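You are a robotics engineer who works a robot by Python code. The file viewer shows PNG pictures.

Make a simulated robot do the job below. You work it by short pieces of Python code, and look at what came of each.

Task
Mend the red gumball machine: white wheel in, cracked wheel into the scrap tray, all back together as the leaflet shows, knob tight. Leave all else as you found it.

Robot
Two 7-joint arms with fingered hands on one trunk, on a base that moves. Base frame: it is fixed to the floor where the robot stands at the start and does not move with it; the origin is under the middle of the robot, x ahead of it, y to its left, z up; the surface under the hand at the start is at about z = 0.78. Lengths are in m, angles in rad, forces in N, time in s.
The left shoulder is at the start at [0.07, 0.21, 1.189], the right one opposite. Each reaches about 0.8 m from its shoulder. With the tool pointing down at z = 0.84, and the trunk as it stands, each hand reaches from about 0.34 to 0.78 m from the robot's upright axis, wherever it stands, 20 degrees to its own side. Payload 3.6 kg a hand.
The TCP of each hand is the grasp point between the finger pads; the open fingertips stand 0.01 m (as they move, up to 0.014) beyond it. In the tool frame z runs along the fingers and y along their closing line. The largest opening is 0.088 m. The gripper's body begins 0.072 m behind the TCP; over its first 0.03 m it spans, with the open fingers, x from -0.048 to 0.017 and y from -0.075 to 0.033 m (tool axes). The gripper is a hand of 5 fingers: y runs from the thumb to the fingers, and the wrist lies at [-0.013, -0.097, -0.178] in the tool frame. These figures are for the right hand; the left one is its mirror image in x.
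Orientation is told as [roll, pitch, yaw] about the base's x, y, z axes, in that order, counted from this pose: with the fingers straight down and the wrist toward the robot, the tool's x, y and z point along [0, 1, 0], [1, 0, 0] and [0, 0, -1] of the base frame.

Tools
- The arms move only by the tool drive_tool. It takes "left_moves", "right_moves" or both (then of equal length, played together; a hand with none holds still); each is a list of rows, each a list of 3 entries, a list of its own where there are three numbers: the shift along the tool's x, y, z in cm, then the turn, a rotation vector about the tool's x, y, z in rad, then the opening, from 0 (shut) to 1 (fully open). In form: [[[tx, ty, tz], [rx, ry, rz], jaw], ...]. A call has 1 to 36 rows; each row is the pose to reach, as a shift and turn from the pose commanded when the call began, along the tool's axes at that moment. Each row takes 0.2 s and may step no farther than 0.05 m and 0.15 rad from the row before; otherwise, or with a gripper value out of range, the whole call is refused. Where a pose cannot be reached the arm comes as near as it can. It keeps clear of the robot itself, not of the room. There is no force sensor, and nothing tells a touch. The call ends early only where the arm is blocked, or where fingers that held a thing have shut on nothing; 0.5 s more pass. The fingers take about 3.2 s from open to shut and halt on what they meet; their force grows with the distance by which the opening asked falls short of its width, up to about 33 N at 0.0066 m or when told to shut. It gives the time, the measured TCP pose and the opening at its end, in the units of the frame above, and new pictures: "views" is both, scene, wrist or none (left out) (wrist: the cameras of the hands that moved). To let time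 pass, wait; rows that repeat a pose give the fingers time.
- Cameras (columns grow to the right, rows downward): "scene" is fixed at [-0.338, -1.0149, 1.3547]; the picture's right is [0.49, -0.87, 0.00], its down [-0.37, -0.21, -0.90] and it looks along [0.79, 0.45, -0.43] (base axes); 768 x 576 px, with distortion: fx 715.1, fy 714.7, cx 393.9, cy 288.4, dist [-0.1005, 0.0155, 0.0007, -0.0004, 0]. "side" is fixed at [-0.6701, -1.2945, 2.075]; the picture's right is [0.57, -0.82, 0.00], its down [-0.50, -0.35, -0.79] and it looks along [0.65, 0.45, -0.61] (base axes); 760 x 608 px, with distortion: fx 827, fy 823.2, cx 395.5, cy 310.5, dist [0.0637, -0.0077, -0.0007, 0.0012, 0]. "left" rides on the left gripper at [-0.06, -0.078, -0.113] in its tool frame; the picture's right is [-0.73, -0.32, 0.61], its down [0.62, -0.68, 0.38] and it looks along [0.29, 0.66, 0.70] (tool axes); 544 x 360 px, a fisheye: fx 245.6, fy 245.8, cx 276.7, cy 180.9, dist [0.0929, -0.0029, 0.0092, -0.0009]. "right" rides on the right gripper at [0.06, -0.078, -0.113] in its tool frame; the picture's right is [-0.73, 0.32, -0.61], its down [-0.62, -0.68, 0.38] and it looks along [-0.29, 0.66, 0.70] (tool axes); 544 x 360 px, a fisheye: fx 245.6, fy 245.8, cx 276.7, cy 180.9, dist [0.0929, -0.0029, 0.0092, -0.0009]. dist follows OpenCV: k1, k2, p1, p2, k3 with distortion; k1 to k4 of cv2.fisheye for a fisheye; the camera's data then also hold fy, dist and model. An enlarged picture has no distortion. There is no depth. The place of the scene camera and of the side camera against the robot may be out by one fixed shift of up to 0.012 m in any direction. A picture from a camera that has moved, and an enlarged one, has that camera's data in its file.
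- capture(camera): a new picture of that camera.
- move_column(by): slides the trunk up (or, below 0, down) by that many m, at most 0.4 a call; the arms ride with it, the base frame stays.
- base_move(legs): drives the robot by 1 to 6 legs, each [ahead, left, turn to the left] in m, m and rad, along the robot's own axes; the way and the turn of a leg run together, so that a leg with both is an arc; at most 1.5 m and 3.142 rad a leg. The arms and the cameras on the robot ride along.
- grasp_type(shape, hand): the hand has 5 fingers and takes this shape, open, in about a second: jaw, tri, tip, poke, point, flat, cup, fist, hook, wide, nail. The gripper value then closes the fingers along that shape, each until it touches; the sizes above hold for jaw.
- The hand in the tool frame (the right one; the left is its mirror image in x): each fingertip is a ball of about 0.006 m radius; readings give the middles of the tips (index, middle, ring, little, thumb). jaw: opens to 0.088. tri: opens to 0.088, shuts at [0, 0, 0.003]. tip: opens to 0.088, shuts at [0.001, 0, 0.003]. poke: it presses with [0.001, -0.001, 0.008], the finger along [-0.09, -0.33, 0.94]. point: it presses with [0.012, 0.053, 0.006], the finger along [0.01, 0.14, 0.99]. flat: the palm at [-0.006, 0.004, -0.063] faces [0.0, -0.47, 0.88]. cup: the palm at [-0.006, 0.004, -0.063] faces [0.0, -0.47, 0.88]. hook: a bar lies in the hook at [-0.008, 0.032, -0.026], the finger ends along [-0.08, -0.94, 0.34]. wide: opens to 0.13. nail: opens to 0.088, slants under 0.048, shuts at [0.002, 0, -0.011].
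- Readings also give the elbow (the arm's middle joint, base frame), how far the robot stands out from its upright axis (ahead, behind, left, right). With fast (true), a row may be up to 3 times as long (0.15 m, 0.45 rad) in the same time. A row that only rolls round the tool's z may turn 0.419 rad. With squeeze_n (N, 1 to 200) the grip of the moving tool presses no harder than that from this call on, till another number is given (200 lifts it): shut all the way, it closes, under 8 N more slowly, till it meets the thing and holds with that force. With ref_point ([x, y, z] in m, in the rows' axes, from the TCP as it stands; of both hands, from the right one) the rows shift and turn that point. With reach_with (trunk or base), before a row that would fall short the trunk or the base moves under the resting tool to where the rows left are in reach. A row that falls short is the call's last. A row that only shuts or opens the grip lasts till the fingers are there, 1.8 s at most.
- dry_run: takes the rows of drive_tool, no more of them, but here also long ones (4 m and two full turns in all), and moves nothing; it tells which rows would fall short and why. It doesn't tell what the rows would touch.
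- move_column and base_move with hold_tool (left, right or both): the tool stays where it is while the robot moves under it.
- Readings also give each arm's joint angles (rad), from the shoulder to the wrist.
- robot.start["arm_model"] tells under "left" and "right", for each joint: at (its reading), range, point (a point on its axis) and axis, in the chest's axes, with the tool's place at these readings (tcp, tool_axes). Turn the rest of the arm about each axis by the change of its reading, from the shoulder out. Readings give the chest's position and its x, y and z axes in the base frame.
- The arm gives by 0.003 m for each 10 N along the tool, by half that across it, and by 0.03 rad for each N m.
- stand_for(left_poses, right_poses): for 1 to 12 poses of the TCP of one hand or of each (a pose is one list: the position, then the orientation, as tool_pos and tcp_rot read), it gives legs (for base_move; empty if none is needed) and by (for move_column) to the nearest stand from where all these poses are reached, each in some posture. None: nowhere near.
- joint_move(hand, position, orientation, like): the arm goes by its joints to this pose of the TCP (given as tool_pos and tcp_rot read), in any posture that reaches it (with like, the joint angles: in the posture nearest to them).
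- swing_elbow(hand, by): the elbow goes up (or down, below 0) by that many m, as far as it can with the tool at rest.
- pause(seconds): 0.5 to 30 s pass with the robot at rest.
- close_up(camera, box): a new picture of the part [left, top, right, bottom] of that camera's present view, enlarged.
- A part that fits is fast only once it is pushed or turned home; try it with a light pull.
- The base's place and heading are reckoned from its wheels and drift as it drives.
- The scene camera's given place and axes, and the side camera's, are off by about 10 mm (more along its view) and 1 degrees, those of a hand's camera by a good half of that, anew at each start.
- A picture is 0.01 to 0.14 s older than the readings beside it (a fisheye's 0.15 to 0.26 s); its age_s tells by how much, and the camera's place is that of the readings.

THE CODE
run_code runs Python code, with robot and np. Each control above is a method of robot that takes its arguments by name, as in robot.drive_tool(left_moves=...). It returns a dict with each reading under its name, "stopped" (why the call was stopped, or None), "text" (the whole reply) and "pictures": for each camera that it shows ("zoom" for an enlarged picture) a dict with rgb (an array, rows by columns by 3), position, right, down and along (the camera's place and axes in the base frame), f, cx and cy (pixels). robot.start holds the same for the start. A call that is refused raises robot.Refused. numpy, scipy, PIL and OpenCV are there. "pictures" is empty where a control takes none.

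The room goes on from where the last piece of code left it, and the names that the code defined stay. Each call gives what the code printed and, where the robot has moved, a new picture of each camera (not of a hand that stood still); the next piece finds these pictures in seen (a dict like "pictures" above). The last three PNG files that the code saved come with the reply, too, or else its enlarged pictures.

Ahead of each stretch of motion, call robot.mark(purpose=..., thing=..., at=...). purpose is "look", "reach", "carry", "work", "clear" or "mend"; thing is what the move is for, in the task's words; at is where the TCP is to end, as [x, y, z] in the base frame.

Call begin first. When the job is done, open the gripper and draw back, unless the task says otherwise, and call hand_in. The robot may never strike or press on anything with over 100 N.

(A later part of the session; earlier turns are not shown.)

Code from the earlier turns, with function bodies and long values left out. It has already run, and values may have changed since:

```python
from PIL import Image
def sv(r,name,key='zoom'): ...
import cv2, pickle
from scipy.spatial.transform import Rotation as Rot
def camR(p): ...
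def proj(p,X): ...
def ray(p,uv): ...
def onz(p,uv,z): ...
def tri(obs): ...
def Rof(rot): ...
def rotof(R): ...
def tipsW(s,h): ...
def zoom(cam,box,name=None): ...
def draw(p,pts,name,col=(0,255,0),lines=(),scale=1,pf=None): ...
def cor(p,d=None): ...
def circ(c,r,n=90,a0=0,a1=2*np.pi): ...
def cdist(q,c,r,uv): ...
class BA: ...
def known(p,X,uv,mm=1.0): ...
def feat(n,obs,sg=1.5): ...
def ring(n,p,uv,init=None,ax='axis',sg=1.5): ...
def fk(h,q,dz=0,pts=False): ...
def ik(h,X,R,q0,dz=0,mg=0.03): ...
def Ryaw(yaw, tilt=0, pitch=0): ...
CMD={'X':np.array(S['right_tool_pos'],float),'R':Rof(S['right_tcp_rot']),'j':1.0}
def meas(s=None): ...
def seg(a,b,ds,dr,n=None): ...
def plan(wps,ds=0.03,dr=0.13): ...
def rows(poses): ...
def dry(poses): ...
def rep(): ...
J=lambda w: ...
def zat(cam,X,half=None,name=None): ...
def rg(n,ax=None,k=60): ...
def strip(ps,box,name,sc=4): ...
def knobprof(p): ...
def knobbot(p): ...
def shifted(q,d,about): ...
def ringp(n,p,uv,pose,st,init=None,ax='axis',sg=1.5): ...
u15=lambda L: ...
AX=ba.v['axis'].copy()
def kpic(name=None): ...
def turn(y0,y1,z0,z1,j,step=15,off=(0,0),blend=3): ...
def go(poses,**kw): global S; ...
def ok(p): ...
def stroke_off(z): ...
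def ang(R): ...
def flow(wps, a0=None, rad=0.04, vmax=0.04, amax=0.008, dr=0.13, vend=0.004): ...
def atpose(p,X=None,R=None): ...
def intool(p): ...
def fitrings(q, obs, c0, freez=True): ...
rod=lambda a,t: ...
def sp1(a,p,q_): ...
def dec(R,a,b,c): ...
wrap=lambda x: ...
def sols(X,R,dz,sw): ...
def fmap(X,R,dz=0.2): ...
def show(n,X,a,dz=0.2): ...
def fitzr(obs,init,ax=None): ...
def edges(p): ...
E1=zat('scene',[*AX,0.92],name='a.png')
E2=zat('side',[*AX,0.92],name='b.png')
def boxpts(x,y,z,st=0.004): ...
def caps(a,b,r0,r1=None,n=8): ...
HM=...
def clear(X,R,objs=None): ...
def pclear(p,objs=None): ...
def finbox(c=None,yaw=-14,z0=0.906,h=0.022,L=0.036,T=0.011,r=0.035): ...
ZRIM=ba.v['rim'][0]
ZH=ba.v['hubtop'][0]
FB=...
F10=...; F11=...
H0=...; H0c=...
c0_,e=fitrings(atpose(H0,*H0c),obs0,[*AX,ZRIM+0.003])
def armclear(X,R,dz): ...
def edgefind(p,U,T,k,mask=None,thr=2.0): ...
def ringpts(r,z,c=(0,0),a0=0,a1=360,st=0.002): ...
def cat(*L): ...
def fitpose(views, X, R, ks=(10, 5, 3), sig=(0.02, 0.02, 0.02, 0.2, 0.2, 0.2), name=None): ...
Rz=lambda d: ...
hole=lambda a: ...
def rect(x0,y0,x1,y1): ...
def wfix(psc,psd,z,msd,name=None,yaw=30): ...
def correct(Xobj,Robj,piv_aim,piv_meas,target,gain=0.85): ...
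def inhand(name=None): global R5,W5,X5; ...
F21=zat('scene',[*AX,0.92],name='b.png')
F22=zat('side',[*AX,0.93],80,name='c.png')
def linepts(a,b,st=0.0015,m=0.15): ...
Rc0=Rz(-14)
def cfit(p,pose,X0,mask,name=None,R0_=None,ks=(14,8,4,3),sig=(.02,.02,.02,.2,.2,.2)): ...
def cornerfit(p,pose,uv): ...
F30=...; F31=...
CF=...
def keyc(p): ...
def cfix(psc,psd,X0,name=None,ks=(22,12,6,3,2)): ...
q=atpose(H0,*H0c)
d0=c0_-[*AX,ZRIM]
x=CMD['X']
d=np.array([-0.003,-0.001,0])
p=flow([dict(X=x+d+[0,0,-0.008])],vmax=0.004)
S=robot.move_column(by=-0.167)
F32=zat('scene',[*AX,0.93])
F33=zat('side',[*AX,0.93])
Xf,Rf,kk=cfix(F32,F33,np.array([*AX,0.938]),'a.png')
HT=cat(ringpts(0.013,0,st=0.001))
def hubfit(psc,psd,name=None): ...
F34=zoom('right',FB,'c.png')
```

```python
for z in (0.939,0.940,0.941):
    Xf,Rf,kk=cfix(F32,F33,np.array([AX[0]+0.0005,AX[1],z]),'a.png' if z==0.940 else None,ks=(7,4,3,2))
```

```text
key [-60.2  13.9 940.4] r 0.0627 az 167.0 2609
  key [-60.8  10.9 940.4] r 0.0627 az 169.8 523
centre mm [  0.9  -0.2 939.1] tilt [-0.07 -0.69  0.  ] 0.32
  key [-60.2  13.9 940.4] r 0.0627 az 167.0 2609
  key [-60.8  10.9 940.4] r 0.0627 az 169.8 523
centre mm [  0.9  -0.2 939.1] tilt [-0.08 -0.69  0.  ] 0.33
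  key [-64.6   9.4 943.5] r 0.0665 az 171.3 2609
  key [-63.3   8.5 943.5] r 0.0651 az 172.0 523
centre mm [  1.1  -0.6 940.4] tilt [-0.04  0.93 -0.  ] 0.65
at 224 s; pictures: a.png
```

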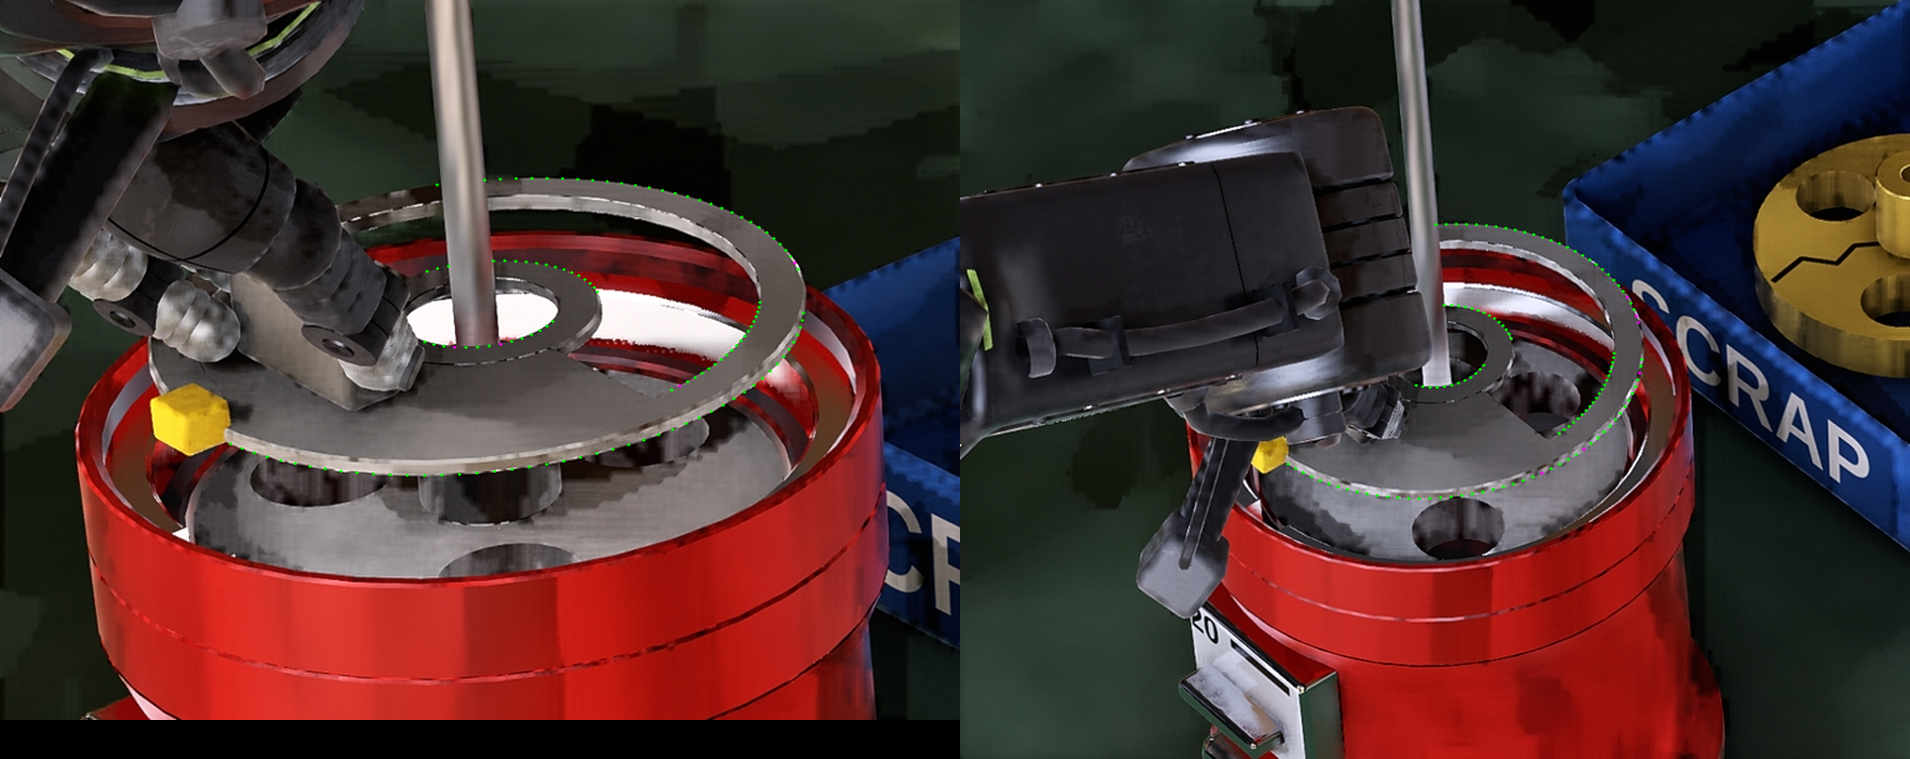

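```python
def cstep(dz,name,corr=True):
    global Xf,Rf,F32,F33
    d=np.r_[(AX-Xf[:2])*(0.9 if corr else 0),dz]
    p=flow([dict(X=CMD['X']+d)],vmax=0.003,vend=0.002); assert ok(p); go(p)
    F32=zat('scene',[*AX,0.93]); F33=zat('side',[*AX,0.93])
    Xf,Rf,kk=cfix(F32,F33,Xf+d,name,ks=(6,4,3,2))
Xf,Rf,kk=cfix(F32,F33,np.array([AX[0]+0.0005,AX[1],0.939]),None,ks=(7,4,3,2))
cstep(-0.007,'a.png')
if np.linalg.norm(Xf[:2]-AX)<0.001:
    cstep(-0.011,'b.png',False)
F35=zoom('right',FB); strip([F34,F35],[0,0,544,544],'c.png',1.4)
```

```text
key [-60.2  13.9 940.4] r 0.0627 az 167.0 2609
  key [-60.8  10.9 940.4] r 0.0627 az 169.8 523
centre mm [  0.9  -0.2 939.1] tilt [-0.07 -0.69  0.  ] 0.32
["right joints allow a turn about the tool's z of: [1.745, -1.92]"]
t 225.4 stopped None 
 pos [ 0.2896 -0.3964  0.9447] err mm [-1.1  1.7 -1.3] rot err deg [-0.43 -0.25 -0.35] w 0.0276 
 q [1.229, 2.114, -1.852, 2.22, 2.445, -0.545, -2.374] elbow [-0.0609, -0.4883, 1.2575] chest [0.0029, -0.0028, 1.221] 
 tips [[0.0063, 0.017, 0.0029], [-0.0071, 0.0208, 0.004], [0.0003, -0.0221, 0.0016]]
  key [-60.7  13.6 932.7] r 0.0626 az 167.0 2597
  key [-62.2  10.  932.7] r 0.0633 az 170.5 403
centre mm [  0.3  -0.4 931.5] tilt [-0.01 -0.76 -0.  ] 0.37
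["right joints allow a turn about the tool's z of: [1.222, -2.094]"]
t 226.6 stopped None 
 pos [ 0.289  -0.3974  0.9338] err mm [-1.7  0.7 -1.2] rot err deg [-0.43 -0.25 -0.35] w 0.0276 
 q [1.248, 2.094, -1.902, 2.203, 2.45, -0.525, -2.405] elbow [-0.055, -0.4912, 1.2543] chest [0.0029, -0.0028, 1.221] 
 tips [[0.0063, 0.017, 0.0029], [-0.0071, 0.0208, 0.004], [0.0003, -0.0221, 0.0016]]
  key [-61.6  13.8 923.5] r 0.0625 az 166.3 1237
  key [-63.   10.1 923.5] r 0.0631 az 170.0 60
centre mm [ -0.9  -0.9 921.1] tilt [-0.01  0.4  -0.  ] 0.61
at 227 s; pictures: scene, right, side, a.png, b.png, c.png
```

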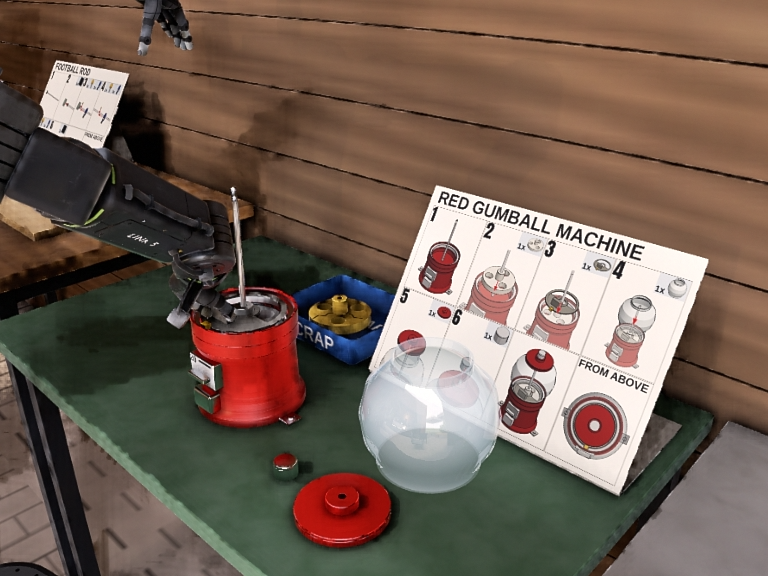

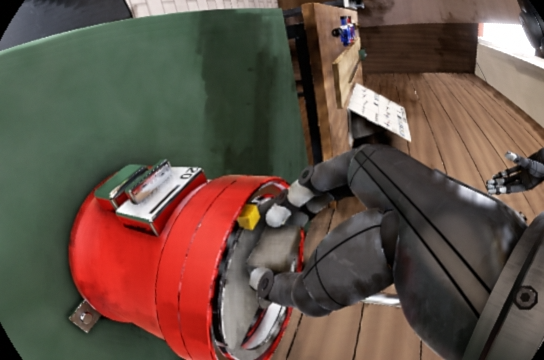

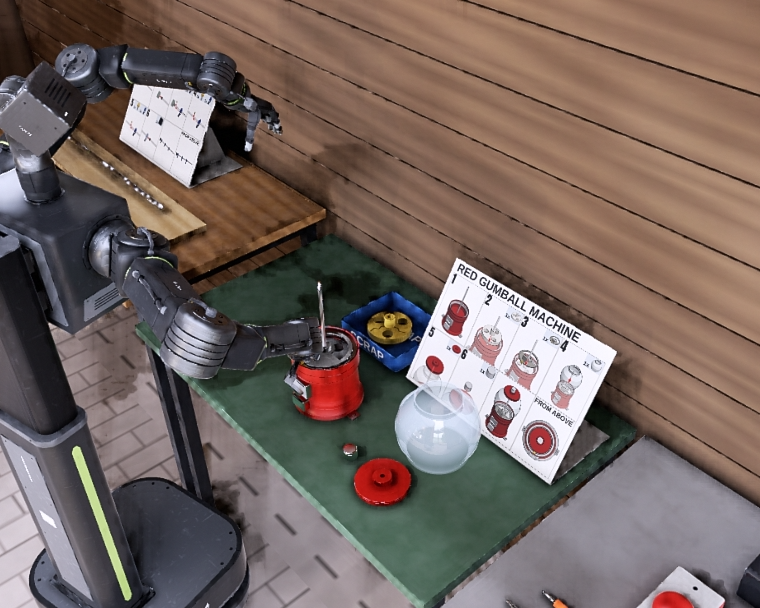

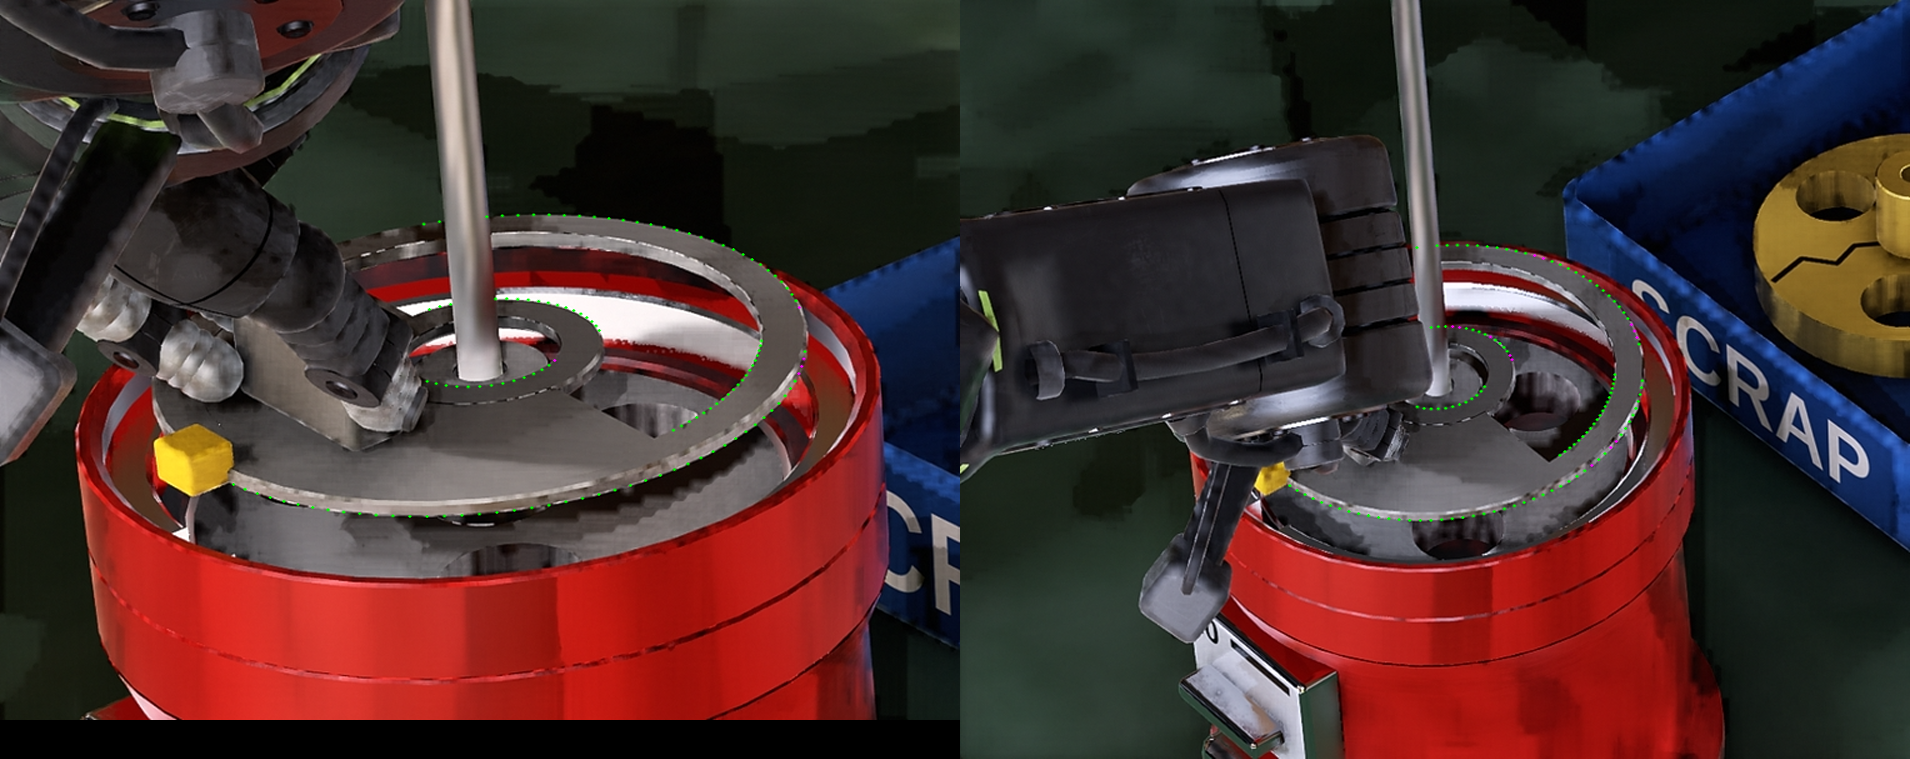

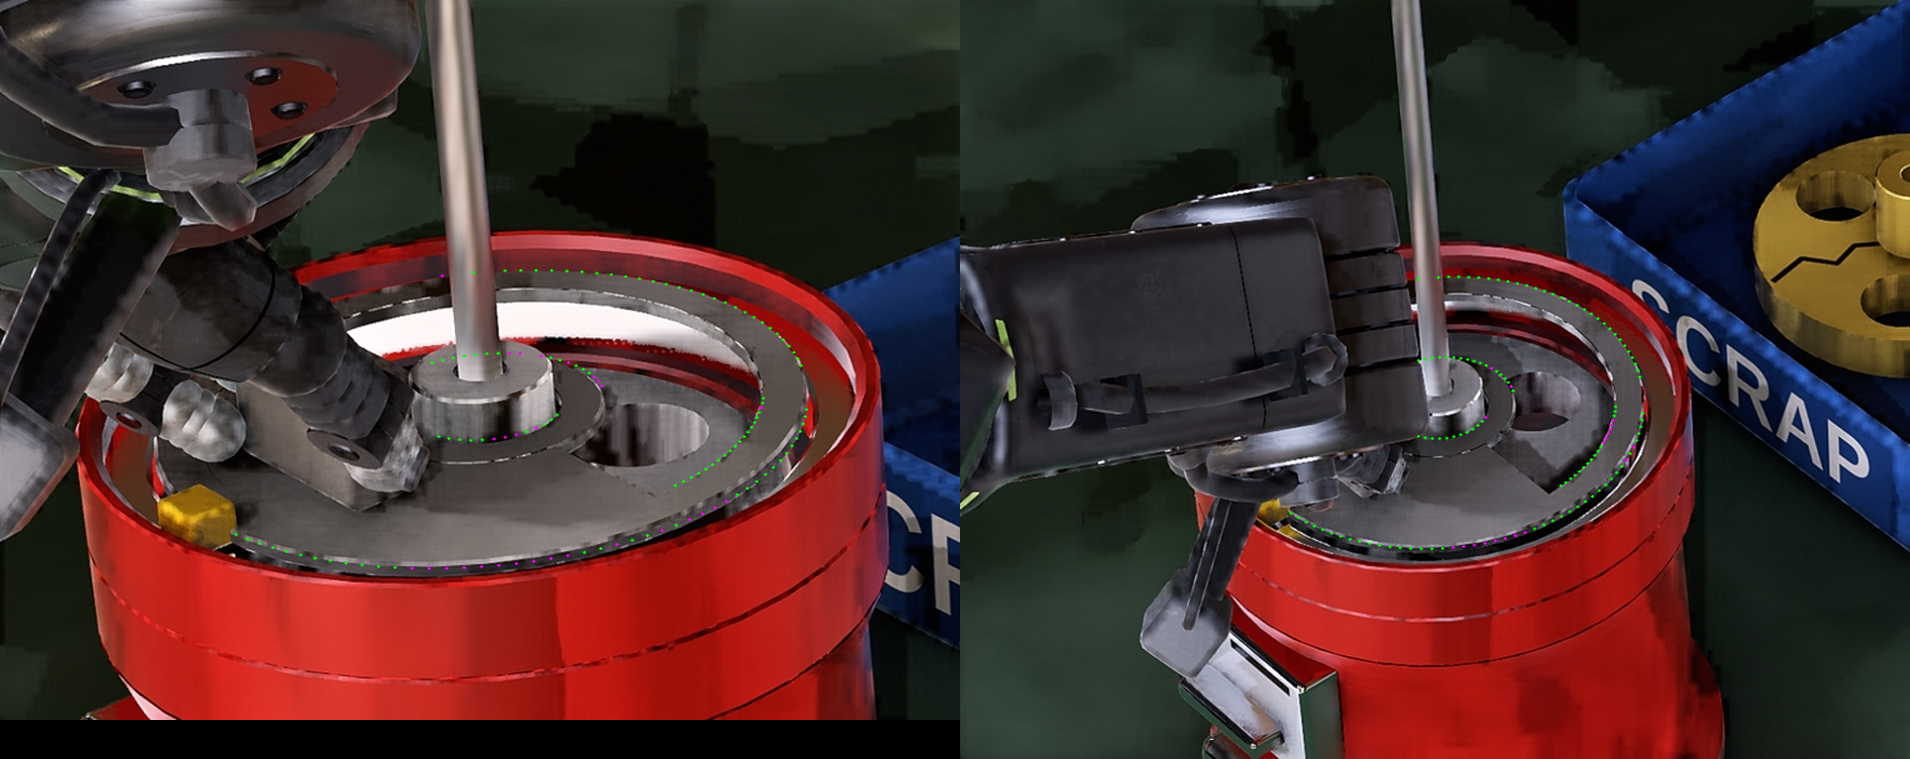

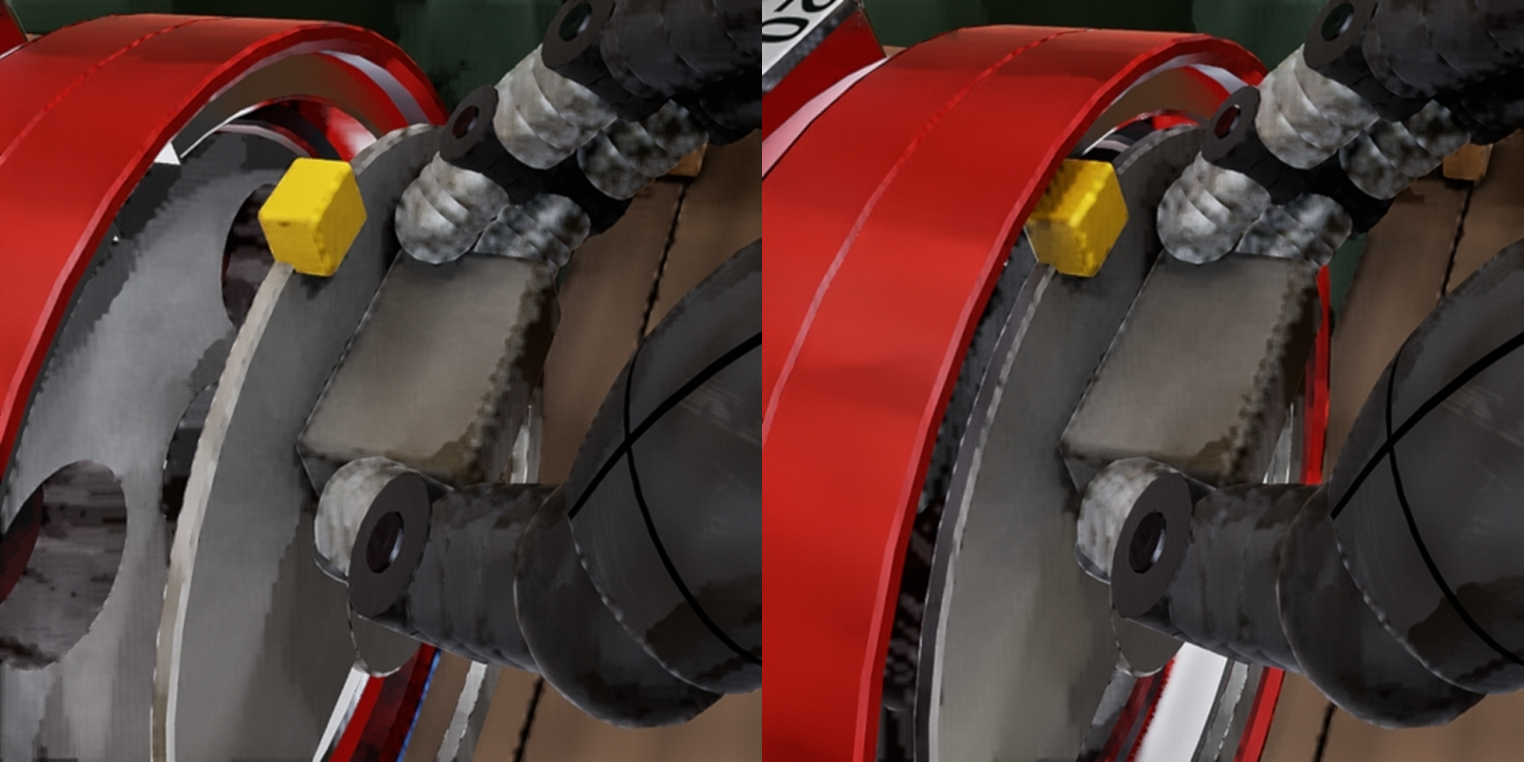

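```python
p=flow([dict(X=CMD['X']+[0.0003,0.0006,-0.002],r=0.001),dict(X=CMD['X']+[0.0003,0.0008,-0.0145])],vmax=0.003,vend=0.002); assert ok(p); go(p)
F36=zat('scene',[*AX,0.92]); F37=zat('side',[*AX,0.92]); F38=zoom('right',FB)
strip([E1,F36],[50,130,720,480],'a.png',1.2); strip([E2,F37],[160,160,600,460],'b.png',1.7); strip([F35,F38],[0,0,544,544],'c.png',1.4)
```

```text
["right joints allow a turn about the tool's z of: [1.222, -2.094]"]
t 228.0 stopped None 
 pos [ 0.2899 -0.3964  0.9197] err mm [-1.1  0.9 -0.8] rot err deg [-0.43 -0.25 -0.35] w 0.0276 
 q [1.272, 2.07, -1.958, 2.182, 2.459, -0.504, -2.438] elbow [-0.0508, -0.4919, 1.2472] chest [0.0029, -0.0027, 1.221] 
 tips [[0.0063, 0.017, 0.0029], [-0.0071, 0.0208, 0.004], [0.0003, -0.0221, 0.0016]]
at 228 s; pictures: scene, right, side, a.png, b.png, c.png
```

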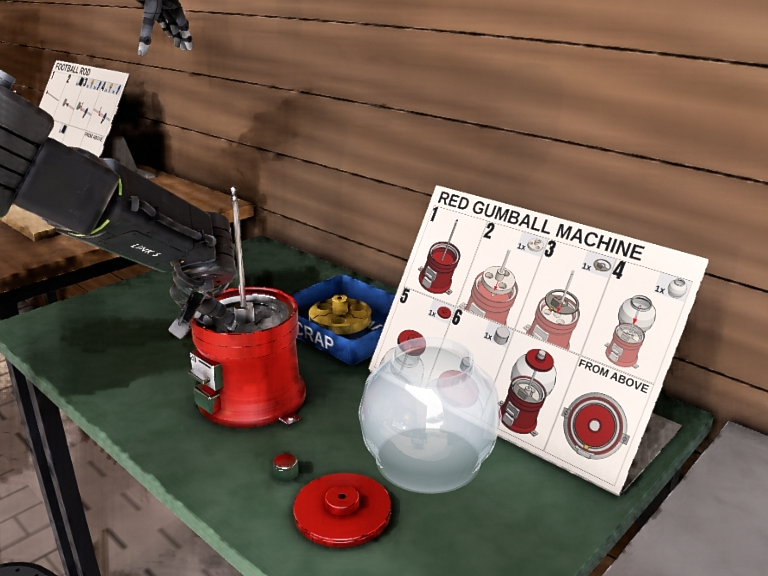

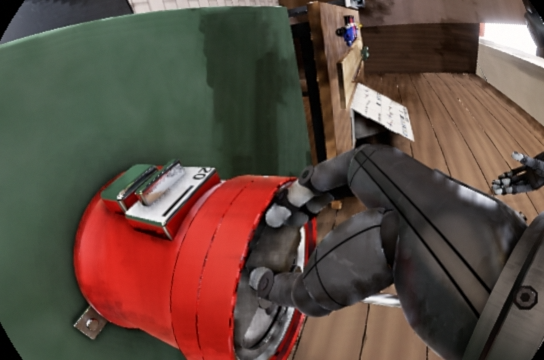

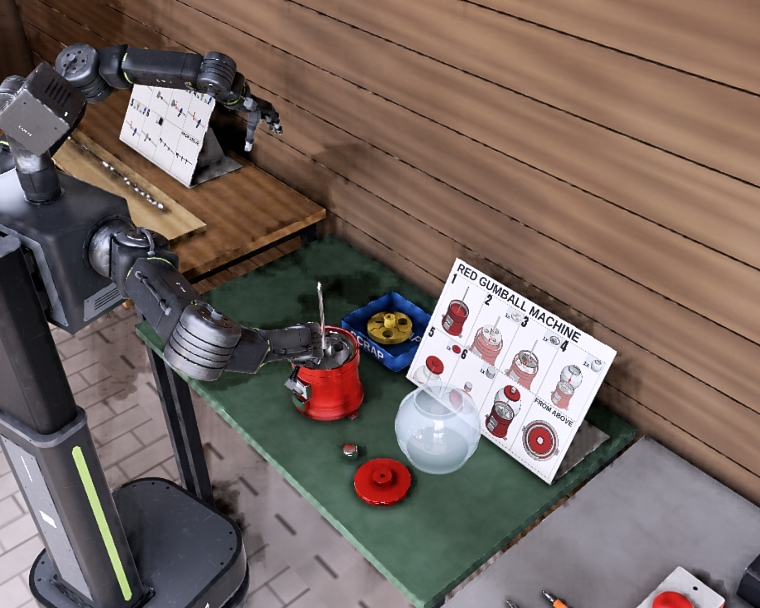

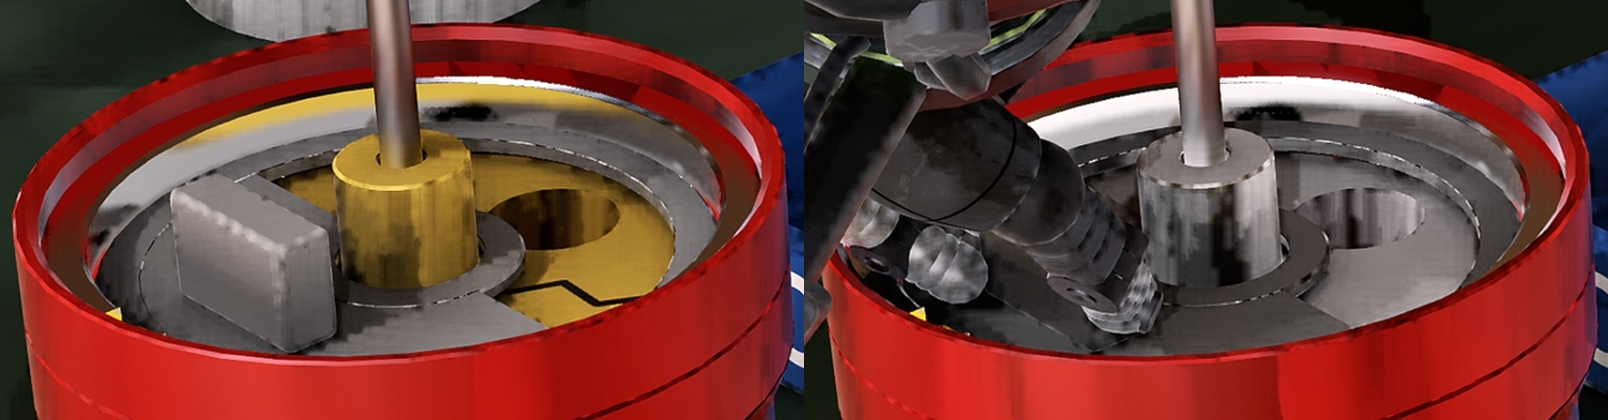

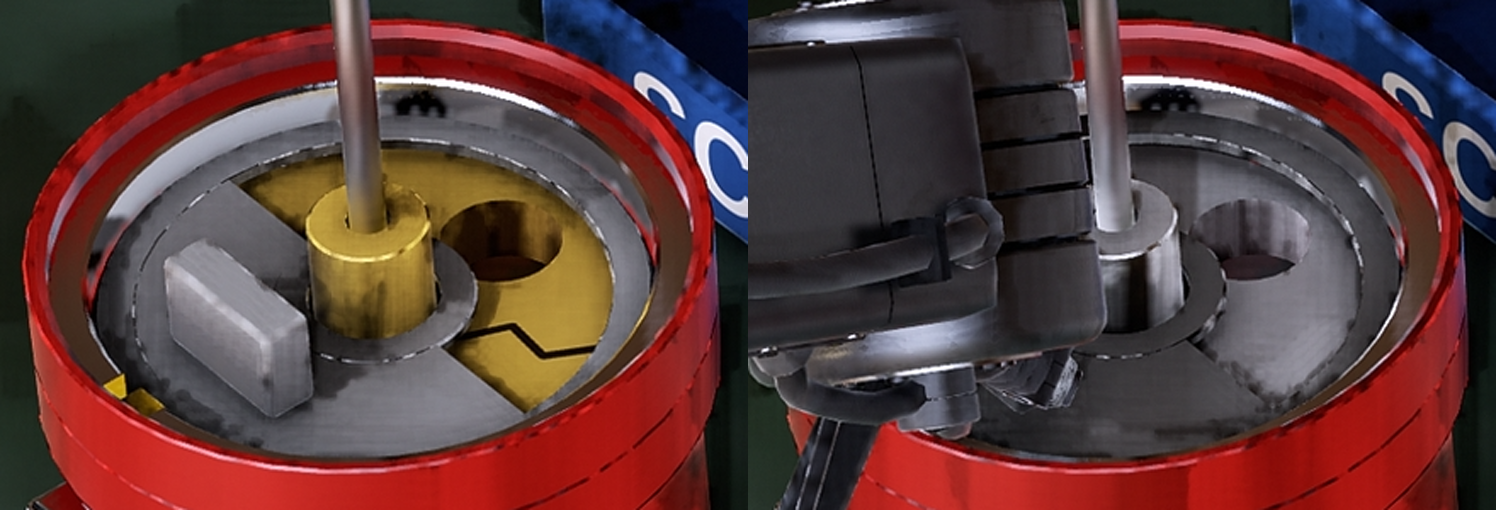

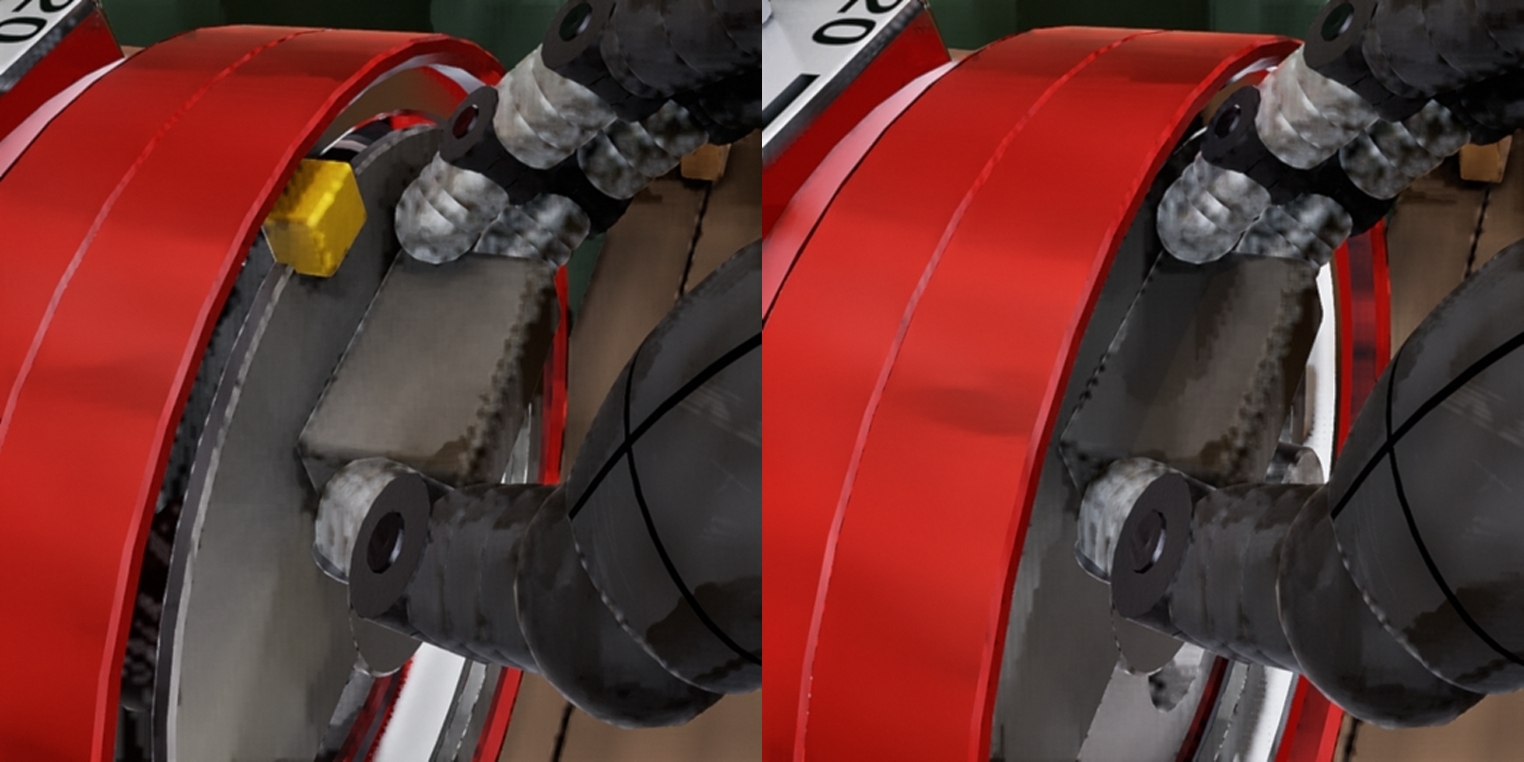

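```python
import inspect
print(CMD['X'], ang(CMD['R']), CMD['j'])
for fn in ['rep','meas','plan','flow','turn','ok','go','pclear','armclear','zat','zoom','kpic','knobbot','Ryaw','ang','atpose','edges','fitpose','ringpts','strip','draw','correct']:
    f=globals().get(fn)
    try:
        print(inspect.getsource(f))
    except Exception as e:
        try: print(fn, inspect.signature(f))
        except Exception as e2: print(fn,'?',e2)
print(S['text'])
```

```text
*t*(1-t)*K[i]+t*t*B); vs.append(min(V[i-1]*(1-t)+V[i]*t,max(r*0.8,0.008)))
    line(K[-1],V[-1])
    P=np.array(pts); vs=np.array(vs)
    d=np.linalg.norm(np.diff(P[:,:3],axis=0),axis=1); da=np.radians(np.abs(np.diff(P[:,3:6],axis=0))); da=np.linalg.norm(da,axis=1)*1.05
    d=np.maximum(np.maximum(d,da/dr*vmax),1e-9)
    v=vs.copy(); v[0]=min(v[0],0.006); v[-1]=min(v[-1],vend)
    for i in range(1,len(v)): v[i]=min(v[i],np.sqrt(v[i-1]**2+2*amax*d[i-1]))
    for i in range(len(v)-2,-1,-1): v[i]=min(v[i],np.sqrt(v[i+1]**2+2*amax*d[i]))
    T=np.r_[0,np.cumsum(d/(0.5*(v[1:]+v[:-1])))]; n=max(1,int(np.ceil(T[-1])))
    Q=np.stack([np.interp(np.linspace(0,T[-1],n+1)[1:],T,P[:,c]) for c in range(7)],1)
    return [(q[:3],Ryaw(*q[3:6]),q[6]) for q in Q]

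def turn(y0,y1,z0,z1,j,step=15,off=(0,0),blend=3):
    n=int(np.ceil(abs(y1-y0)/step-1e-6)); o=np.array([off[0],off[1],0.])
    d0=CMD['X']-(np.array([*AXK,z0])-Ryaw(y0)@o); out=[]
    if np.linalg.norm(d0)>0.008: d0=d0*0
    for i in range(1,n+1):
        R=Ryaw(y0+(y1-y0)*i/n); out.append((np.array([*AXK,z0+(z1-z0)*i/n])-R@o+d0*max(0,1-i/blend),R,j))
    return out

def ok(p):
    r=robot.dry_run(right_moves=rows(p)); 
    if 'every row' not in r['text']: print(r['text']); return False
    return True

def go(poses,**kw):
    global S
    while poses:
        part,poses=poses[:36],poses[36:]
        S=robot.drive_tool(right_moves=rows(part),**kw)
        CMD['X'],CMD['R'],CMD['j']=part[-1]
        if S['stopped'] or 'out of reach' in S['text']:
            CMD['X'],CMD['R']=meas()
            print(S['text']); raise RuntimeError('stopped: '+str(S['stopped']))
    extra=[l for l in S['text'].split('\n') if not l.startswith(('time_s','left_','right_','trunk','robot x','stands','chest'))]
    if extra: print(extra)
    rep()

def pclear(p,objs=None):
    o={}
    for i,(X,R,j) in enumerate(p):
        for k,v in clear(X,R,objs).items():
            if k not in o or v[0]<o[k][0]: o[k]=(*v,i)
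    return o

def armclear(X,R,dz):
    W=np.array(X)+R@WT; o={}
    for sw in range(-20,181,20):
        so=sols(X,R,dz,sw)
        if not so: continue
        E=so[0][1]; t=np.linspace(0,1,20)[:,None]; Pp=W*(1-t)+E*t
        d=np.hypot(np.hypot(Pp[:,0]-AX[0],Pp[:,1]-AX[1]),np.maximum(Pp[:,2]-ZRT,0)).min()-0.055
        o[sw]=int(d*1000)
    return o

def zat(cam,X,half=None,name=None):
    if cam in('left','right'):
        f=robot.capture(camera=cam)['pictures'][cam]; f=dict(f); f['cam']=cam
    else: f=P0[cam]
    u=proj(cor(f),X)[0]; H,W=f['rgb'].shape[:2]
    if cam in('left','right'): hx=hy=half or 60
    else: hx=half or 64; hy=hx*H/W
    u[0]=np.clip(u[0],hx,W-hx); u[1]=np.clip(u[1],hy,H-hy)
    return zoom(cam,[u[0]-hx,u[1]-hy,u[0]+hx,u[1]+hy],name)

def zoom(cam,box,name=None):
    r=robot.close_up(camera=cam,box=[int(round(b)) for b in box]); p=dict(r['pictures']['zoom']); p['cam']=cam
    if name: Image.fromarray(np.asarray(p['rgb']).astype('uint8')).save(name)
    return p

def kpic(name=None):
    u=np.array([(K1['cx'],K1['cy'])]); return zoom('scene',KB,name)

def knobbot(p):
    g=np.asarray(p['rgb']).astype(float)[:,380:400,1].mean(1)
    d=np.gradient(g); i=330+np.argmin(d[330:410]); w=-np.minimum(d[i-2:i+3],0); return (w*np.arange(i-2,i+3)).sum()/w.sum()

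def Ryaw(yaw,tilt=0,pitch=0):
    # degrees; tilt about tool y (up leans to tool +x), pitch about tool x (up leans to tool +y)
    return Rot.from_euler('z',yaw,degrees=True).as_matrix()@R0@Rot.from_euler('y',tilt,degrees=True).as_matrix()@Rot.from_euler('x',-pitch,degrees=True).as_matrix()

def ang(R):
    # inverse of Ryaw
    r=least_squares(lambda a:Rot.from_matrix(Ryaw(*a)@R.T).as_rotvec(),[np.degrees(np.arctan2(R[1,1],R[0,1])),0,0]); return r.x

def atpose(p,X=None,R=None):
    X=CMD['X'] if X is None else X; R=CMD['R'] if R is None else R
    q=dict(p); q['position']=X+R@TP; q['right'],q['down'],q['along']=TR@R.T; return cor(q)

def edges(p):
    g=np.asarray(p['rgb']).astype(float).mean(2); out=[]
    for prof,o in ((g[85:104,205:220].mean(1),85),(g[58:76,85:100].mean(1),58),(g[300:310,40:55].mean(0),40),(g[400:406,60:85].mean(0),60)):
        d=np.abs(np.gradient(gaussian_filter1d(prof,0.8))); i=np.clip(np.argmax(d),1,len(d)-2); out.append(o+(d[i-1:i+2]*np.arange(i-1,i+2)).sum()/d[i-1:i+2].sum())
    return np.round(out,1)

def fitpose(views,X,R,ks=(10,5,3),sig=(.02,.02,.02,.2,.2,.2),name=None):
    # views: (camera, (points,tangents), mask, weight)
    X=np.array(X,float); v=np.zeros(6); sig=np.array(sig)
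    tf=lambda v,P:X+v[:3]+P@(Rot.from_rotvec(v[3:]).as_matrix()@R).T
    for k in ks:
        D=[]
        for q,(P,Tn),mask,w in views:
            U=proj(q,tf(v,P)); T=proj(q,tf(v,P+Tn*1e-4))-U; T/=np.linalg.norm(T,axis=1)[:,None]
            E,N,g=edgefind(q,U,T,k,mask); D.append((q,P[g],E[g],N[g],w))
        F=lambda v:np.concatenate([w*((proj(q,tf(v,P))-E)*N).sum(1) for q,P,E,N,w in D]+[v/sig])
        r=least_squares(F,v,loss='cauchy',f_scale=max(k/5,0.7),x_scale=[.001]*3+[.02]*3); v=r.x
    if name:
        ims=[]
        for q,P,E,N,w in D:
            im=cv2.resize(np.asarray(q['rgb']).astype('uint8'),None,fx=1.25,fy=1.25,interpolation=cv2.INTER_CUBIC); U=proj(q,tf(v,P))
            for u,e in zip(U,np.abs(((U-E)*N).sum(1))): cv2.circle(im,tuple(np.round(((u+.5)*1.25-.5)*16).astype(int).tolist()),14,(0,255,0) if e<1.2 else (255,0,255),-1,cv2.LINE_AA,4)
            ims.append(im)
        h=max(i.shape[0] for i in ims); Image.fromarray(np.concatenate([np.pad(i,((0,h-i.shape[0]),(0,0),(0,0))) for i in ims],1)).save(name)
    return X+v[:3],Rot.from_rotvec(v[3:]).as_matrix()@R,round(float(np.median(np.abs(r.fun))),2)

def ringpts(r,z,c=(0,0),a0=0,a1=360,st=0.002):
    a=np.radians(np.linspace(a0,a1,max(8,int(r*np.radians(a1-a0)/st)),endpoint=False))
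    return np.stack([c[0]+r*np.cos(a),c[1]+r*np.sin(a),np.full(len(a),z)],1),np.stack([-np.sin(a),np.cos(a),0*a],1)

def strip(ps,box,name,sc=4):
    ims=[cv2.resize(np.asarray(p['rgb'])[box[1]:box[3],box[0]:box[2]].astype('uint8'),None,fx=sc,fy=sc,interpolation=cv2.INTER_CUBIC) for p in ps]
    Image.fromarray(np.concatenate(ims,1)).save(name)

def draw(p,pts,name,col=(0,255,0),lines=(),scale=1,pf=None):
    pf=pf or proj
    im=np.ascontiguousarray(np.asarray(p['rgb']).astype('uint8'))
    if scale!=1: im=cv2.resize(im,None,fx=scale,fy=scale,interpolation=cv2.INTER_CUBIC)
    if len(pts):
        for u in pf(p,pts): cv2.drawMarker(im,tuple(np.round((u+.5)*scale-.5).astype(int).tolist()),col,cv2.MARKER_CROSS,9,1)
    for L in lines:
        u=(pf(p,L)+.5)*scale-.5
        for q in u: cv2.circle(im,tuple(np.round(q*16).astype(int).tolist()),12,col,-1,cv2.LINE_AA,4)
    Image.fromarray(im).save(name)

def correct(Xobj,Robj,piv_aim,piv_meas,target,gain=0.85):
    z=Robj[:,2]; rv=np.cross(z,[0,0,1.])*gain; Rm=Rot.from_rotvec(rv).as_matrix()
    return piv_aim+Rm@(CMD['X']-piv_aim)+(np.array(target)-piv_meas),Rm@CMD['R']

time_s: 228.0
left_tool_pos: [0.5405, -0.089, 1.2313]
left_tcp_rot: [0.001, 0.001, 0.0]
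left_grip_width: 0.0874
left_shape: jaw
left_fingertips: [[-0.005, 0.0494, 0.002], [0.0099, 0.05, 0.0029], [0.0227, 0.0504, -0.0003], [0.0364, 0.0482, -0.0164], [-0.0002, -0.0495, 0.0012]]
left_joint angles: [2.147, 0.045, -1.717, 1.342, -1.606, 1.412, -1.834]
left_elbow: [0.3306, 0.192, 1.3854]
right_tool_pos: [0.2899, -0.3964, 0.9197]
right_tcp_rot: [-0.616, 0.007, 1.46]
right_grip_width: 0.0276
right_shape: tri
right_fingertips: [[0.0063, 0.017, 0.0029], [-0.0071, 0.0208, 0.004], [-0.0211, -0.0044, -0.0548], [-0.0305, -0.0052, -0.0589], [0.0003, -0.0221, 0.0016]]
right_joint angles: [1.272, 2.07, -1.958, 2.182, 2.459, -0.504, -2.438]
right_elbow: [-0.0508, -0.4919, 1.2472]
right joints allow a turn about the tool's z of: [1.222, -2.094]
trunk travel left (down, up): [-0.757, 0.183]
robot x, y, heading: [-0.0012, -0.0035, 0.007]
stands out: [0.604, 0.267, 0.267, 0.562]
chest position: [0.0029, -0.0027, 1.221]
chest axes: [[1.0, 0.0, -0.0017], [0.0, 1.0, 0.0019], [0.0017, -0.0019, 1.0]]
at 228 s; pictures: none, as the robot has not moved
```

```python
print(CMD['X'], ang(CMD['R']), CMD['j'])
a=robot.capture(camera='scene')['pictures']['scene']; Image.fromarray(np.asarray(a['rgb']).astype('uint8')).save('s.png')
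G1=zat('scene',[*AX,0.92],name='g1.png'); G2=zat('side',[*AX,0.92],name='g2.png')
```

```text
[ 0.291  -0.3973  0.9205] [ 84. -35.   0.] 0.0
at 228 s; pictures: s.png, g1.png, g2.png
```

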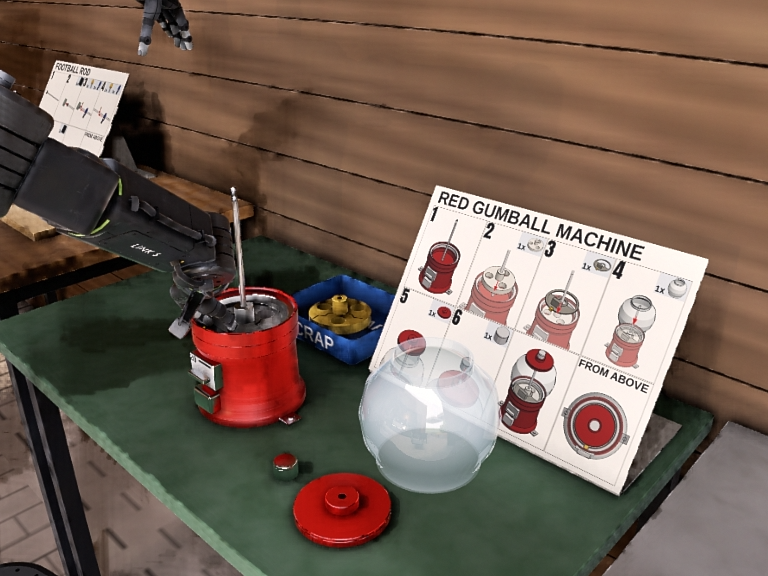

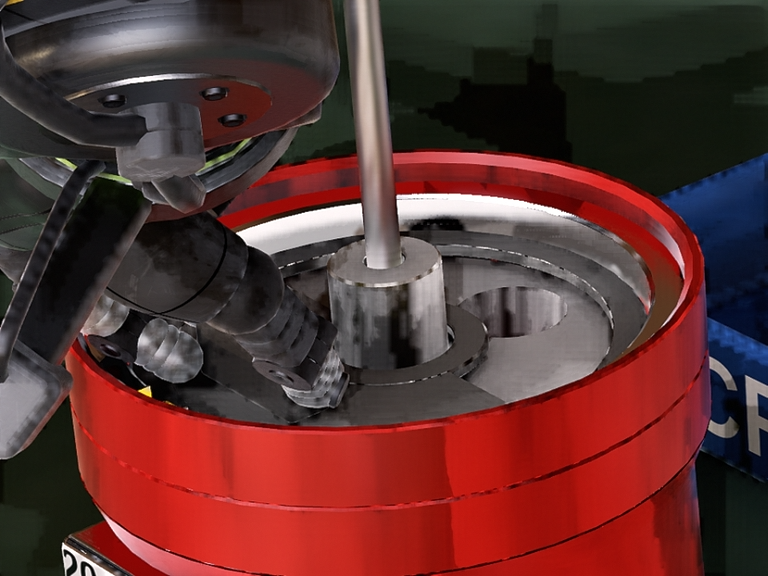

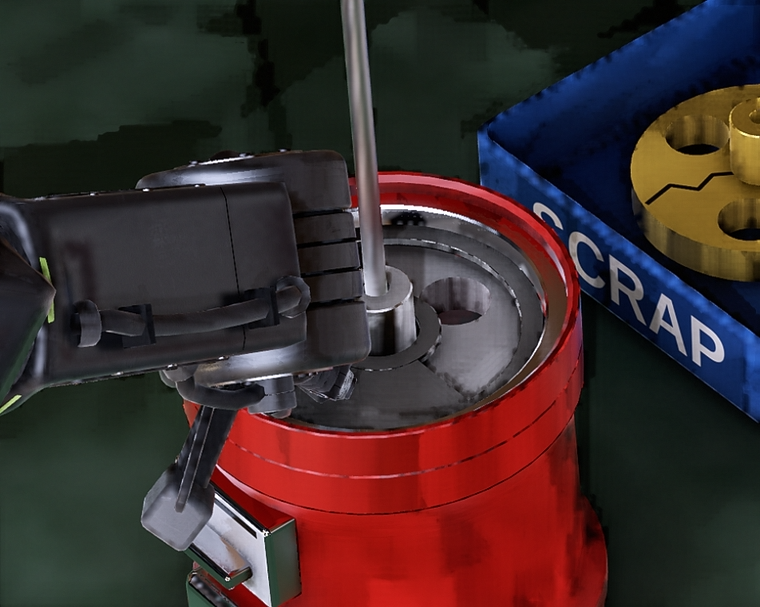

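```python
La=zoom('scene',[500,235,700,385],'la.png'); Lb=zoom('scene',[490,335,670,470],'lb.png')
b=robot.capture(camera='side')['pictures']['side']; Image.fromarray(np.asarray(b['rgb']).astype('uint8')).save('s2.png')
print([k for k in HM], {k:v.shape for k,v in HM.items()})
```

```text
['palm', 'ring', 'little', 'fing', 'wrist', 'cam', 'tips'] {'palm': (6552, 4), 'ring': (540, 4), 'little': (385, 4), 'fing': (864, 4), 'wrist': (8, 4), 'cam': (8, 4), 'tips': (5, 4)}
at 228 s; pictures: la.png, lb.png, s2.png
```

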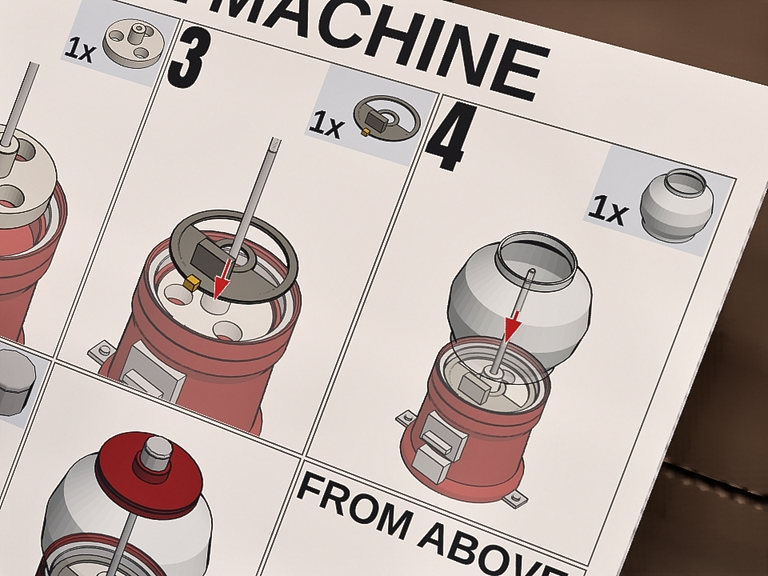

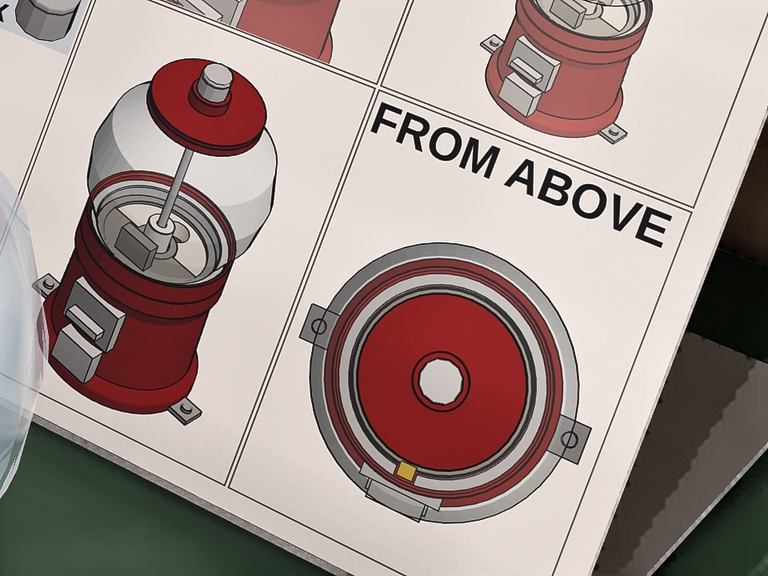

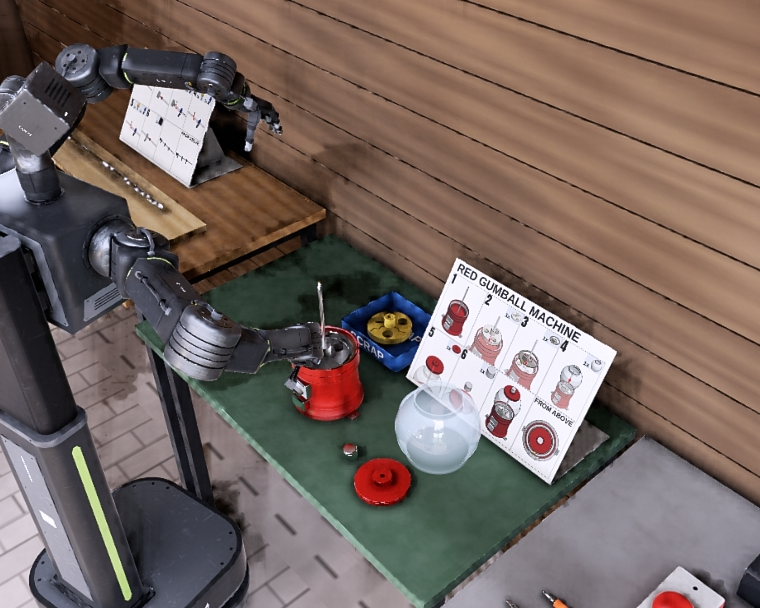

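```python
print(clear(CMD['X'],CMD['R']))
robot.mark(purpose='clear',thing='cover plate',at=(CMD['X']+[0,0,0.167]).tolist())
p=[(CMD['X'].copy(),CMD['R'],0.45)]
go(p)
H1=zat('scene',[*AX,0.92],name='h1.png')
H1r=robot.capture(camera='right')['pictures']['right']; Image.fromarray(np.asarray(H1r['rgb']).astype('uint8')).resize((1088,720),Image.BICUBIC).save('h1r.png')
```

```text
{'rod': (0.0158, 'little'), 'base': (-0.016, 'tips'), 'globe': (0.1547, 'wrist')}
["right joints allow a turn about the tool's z of: [1.222, -2.094]"]
t 229.1 stopped None 
 pos [ 0.2894 -0.3973  0.9191] err mm [-1.6 -0.  -1.4] rot err deg [-0.43 -0.25 -0.35] w 0.038 
 q [1.274, 2.066, -1.96, 2.178, 2.459, -0.503, -2.44] elbow [-0.0494, -0.49, 1.249] chest [0.0029, -0.0028, 1.221] 
 tips [[0.007, 0.0234, 0.0029], [-0.0069, 0.0258, 0.004], [0.0004, -0.0282, 0.0026]]
at 229 s; pictures: scene, right, side, h1.png, h1r.png
```

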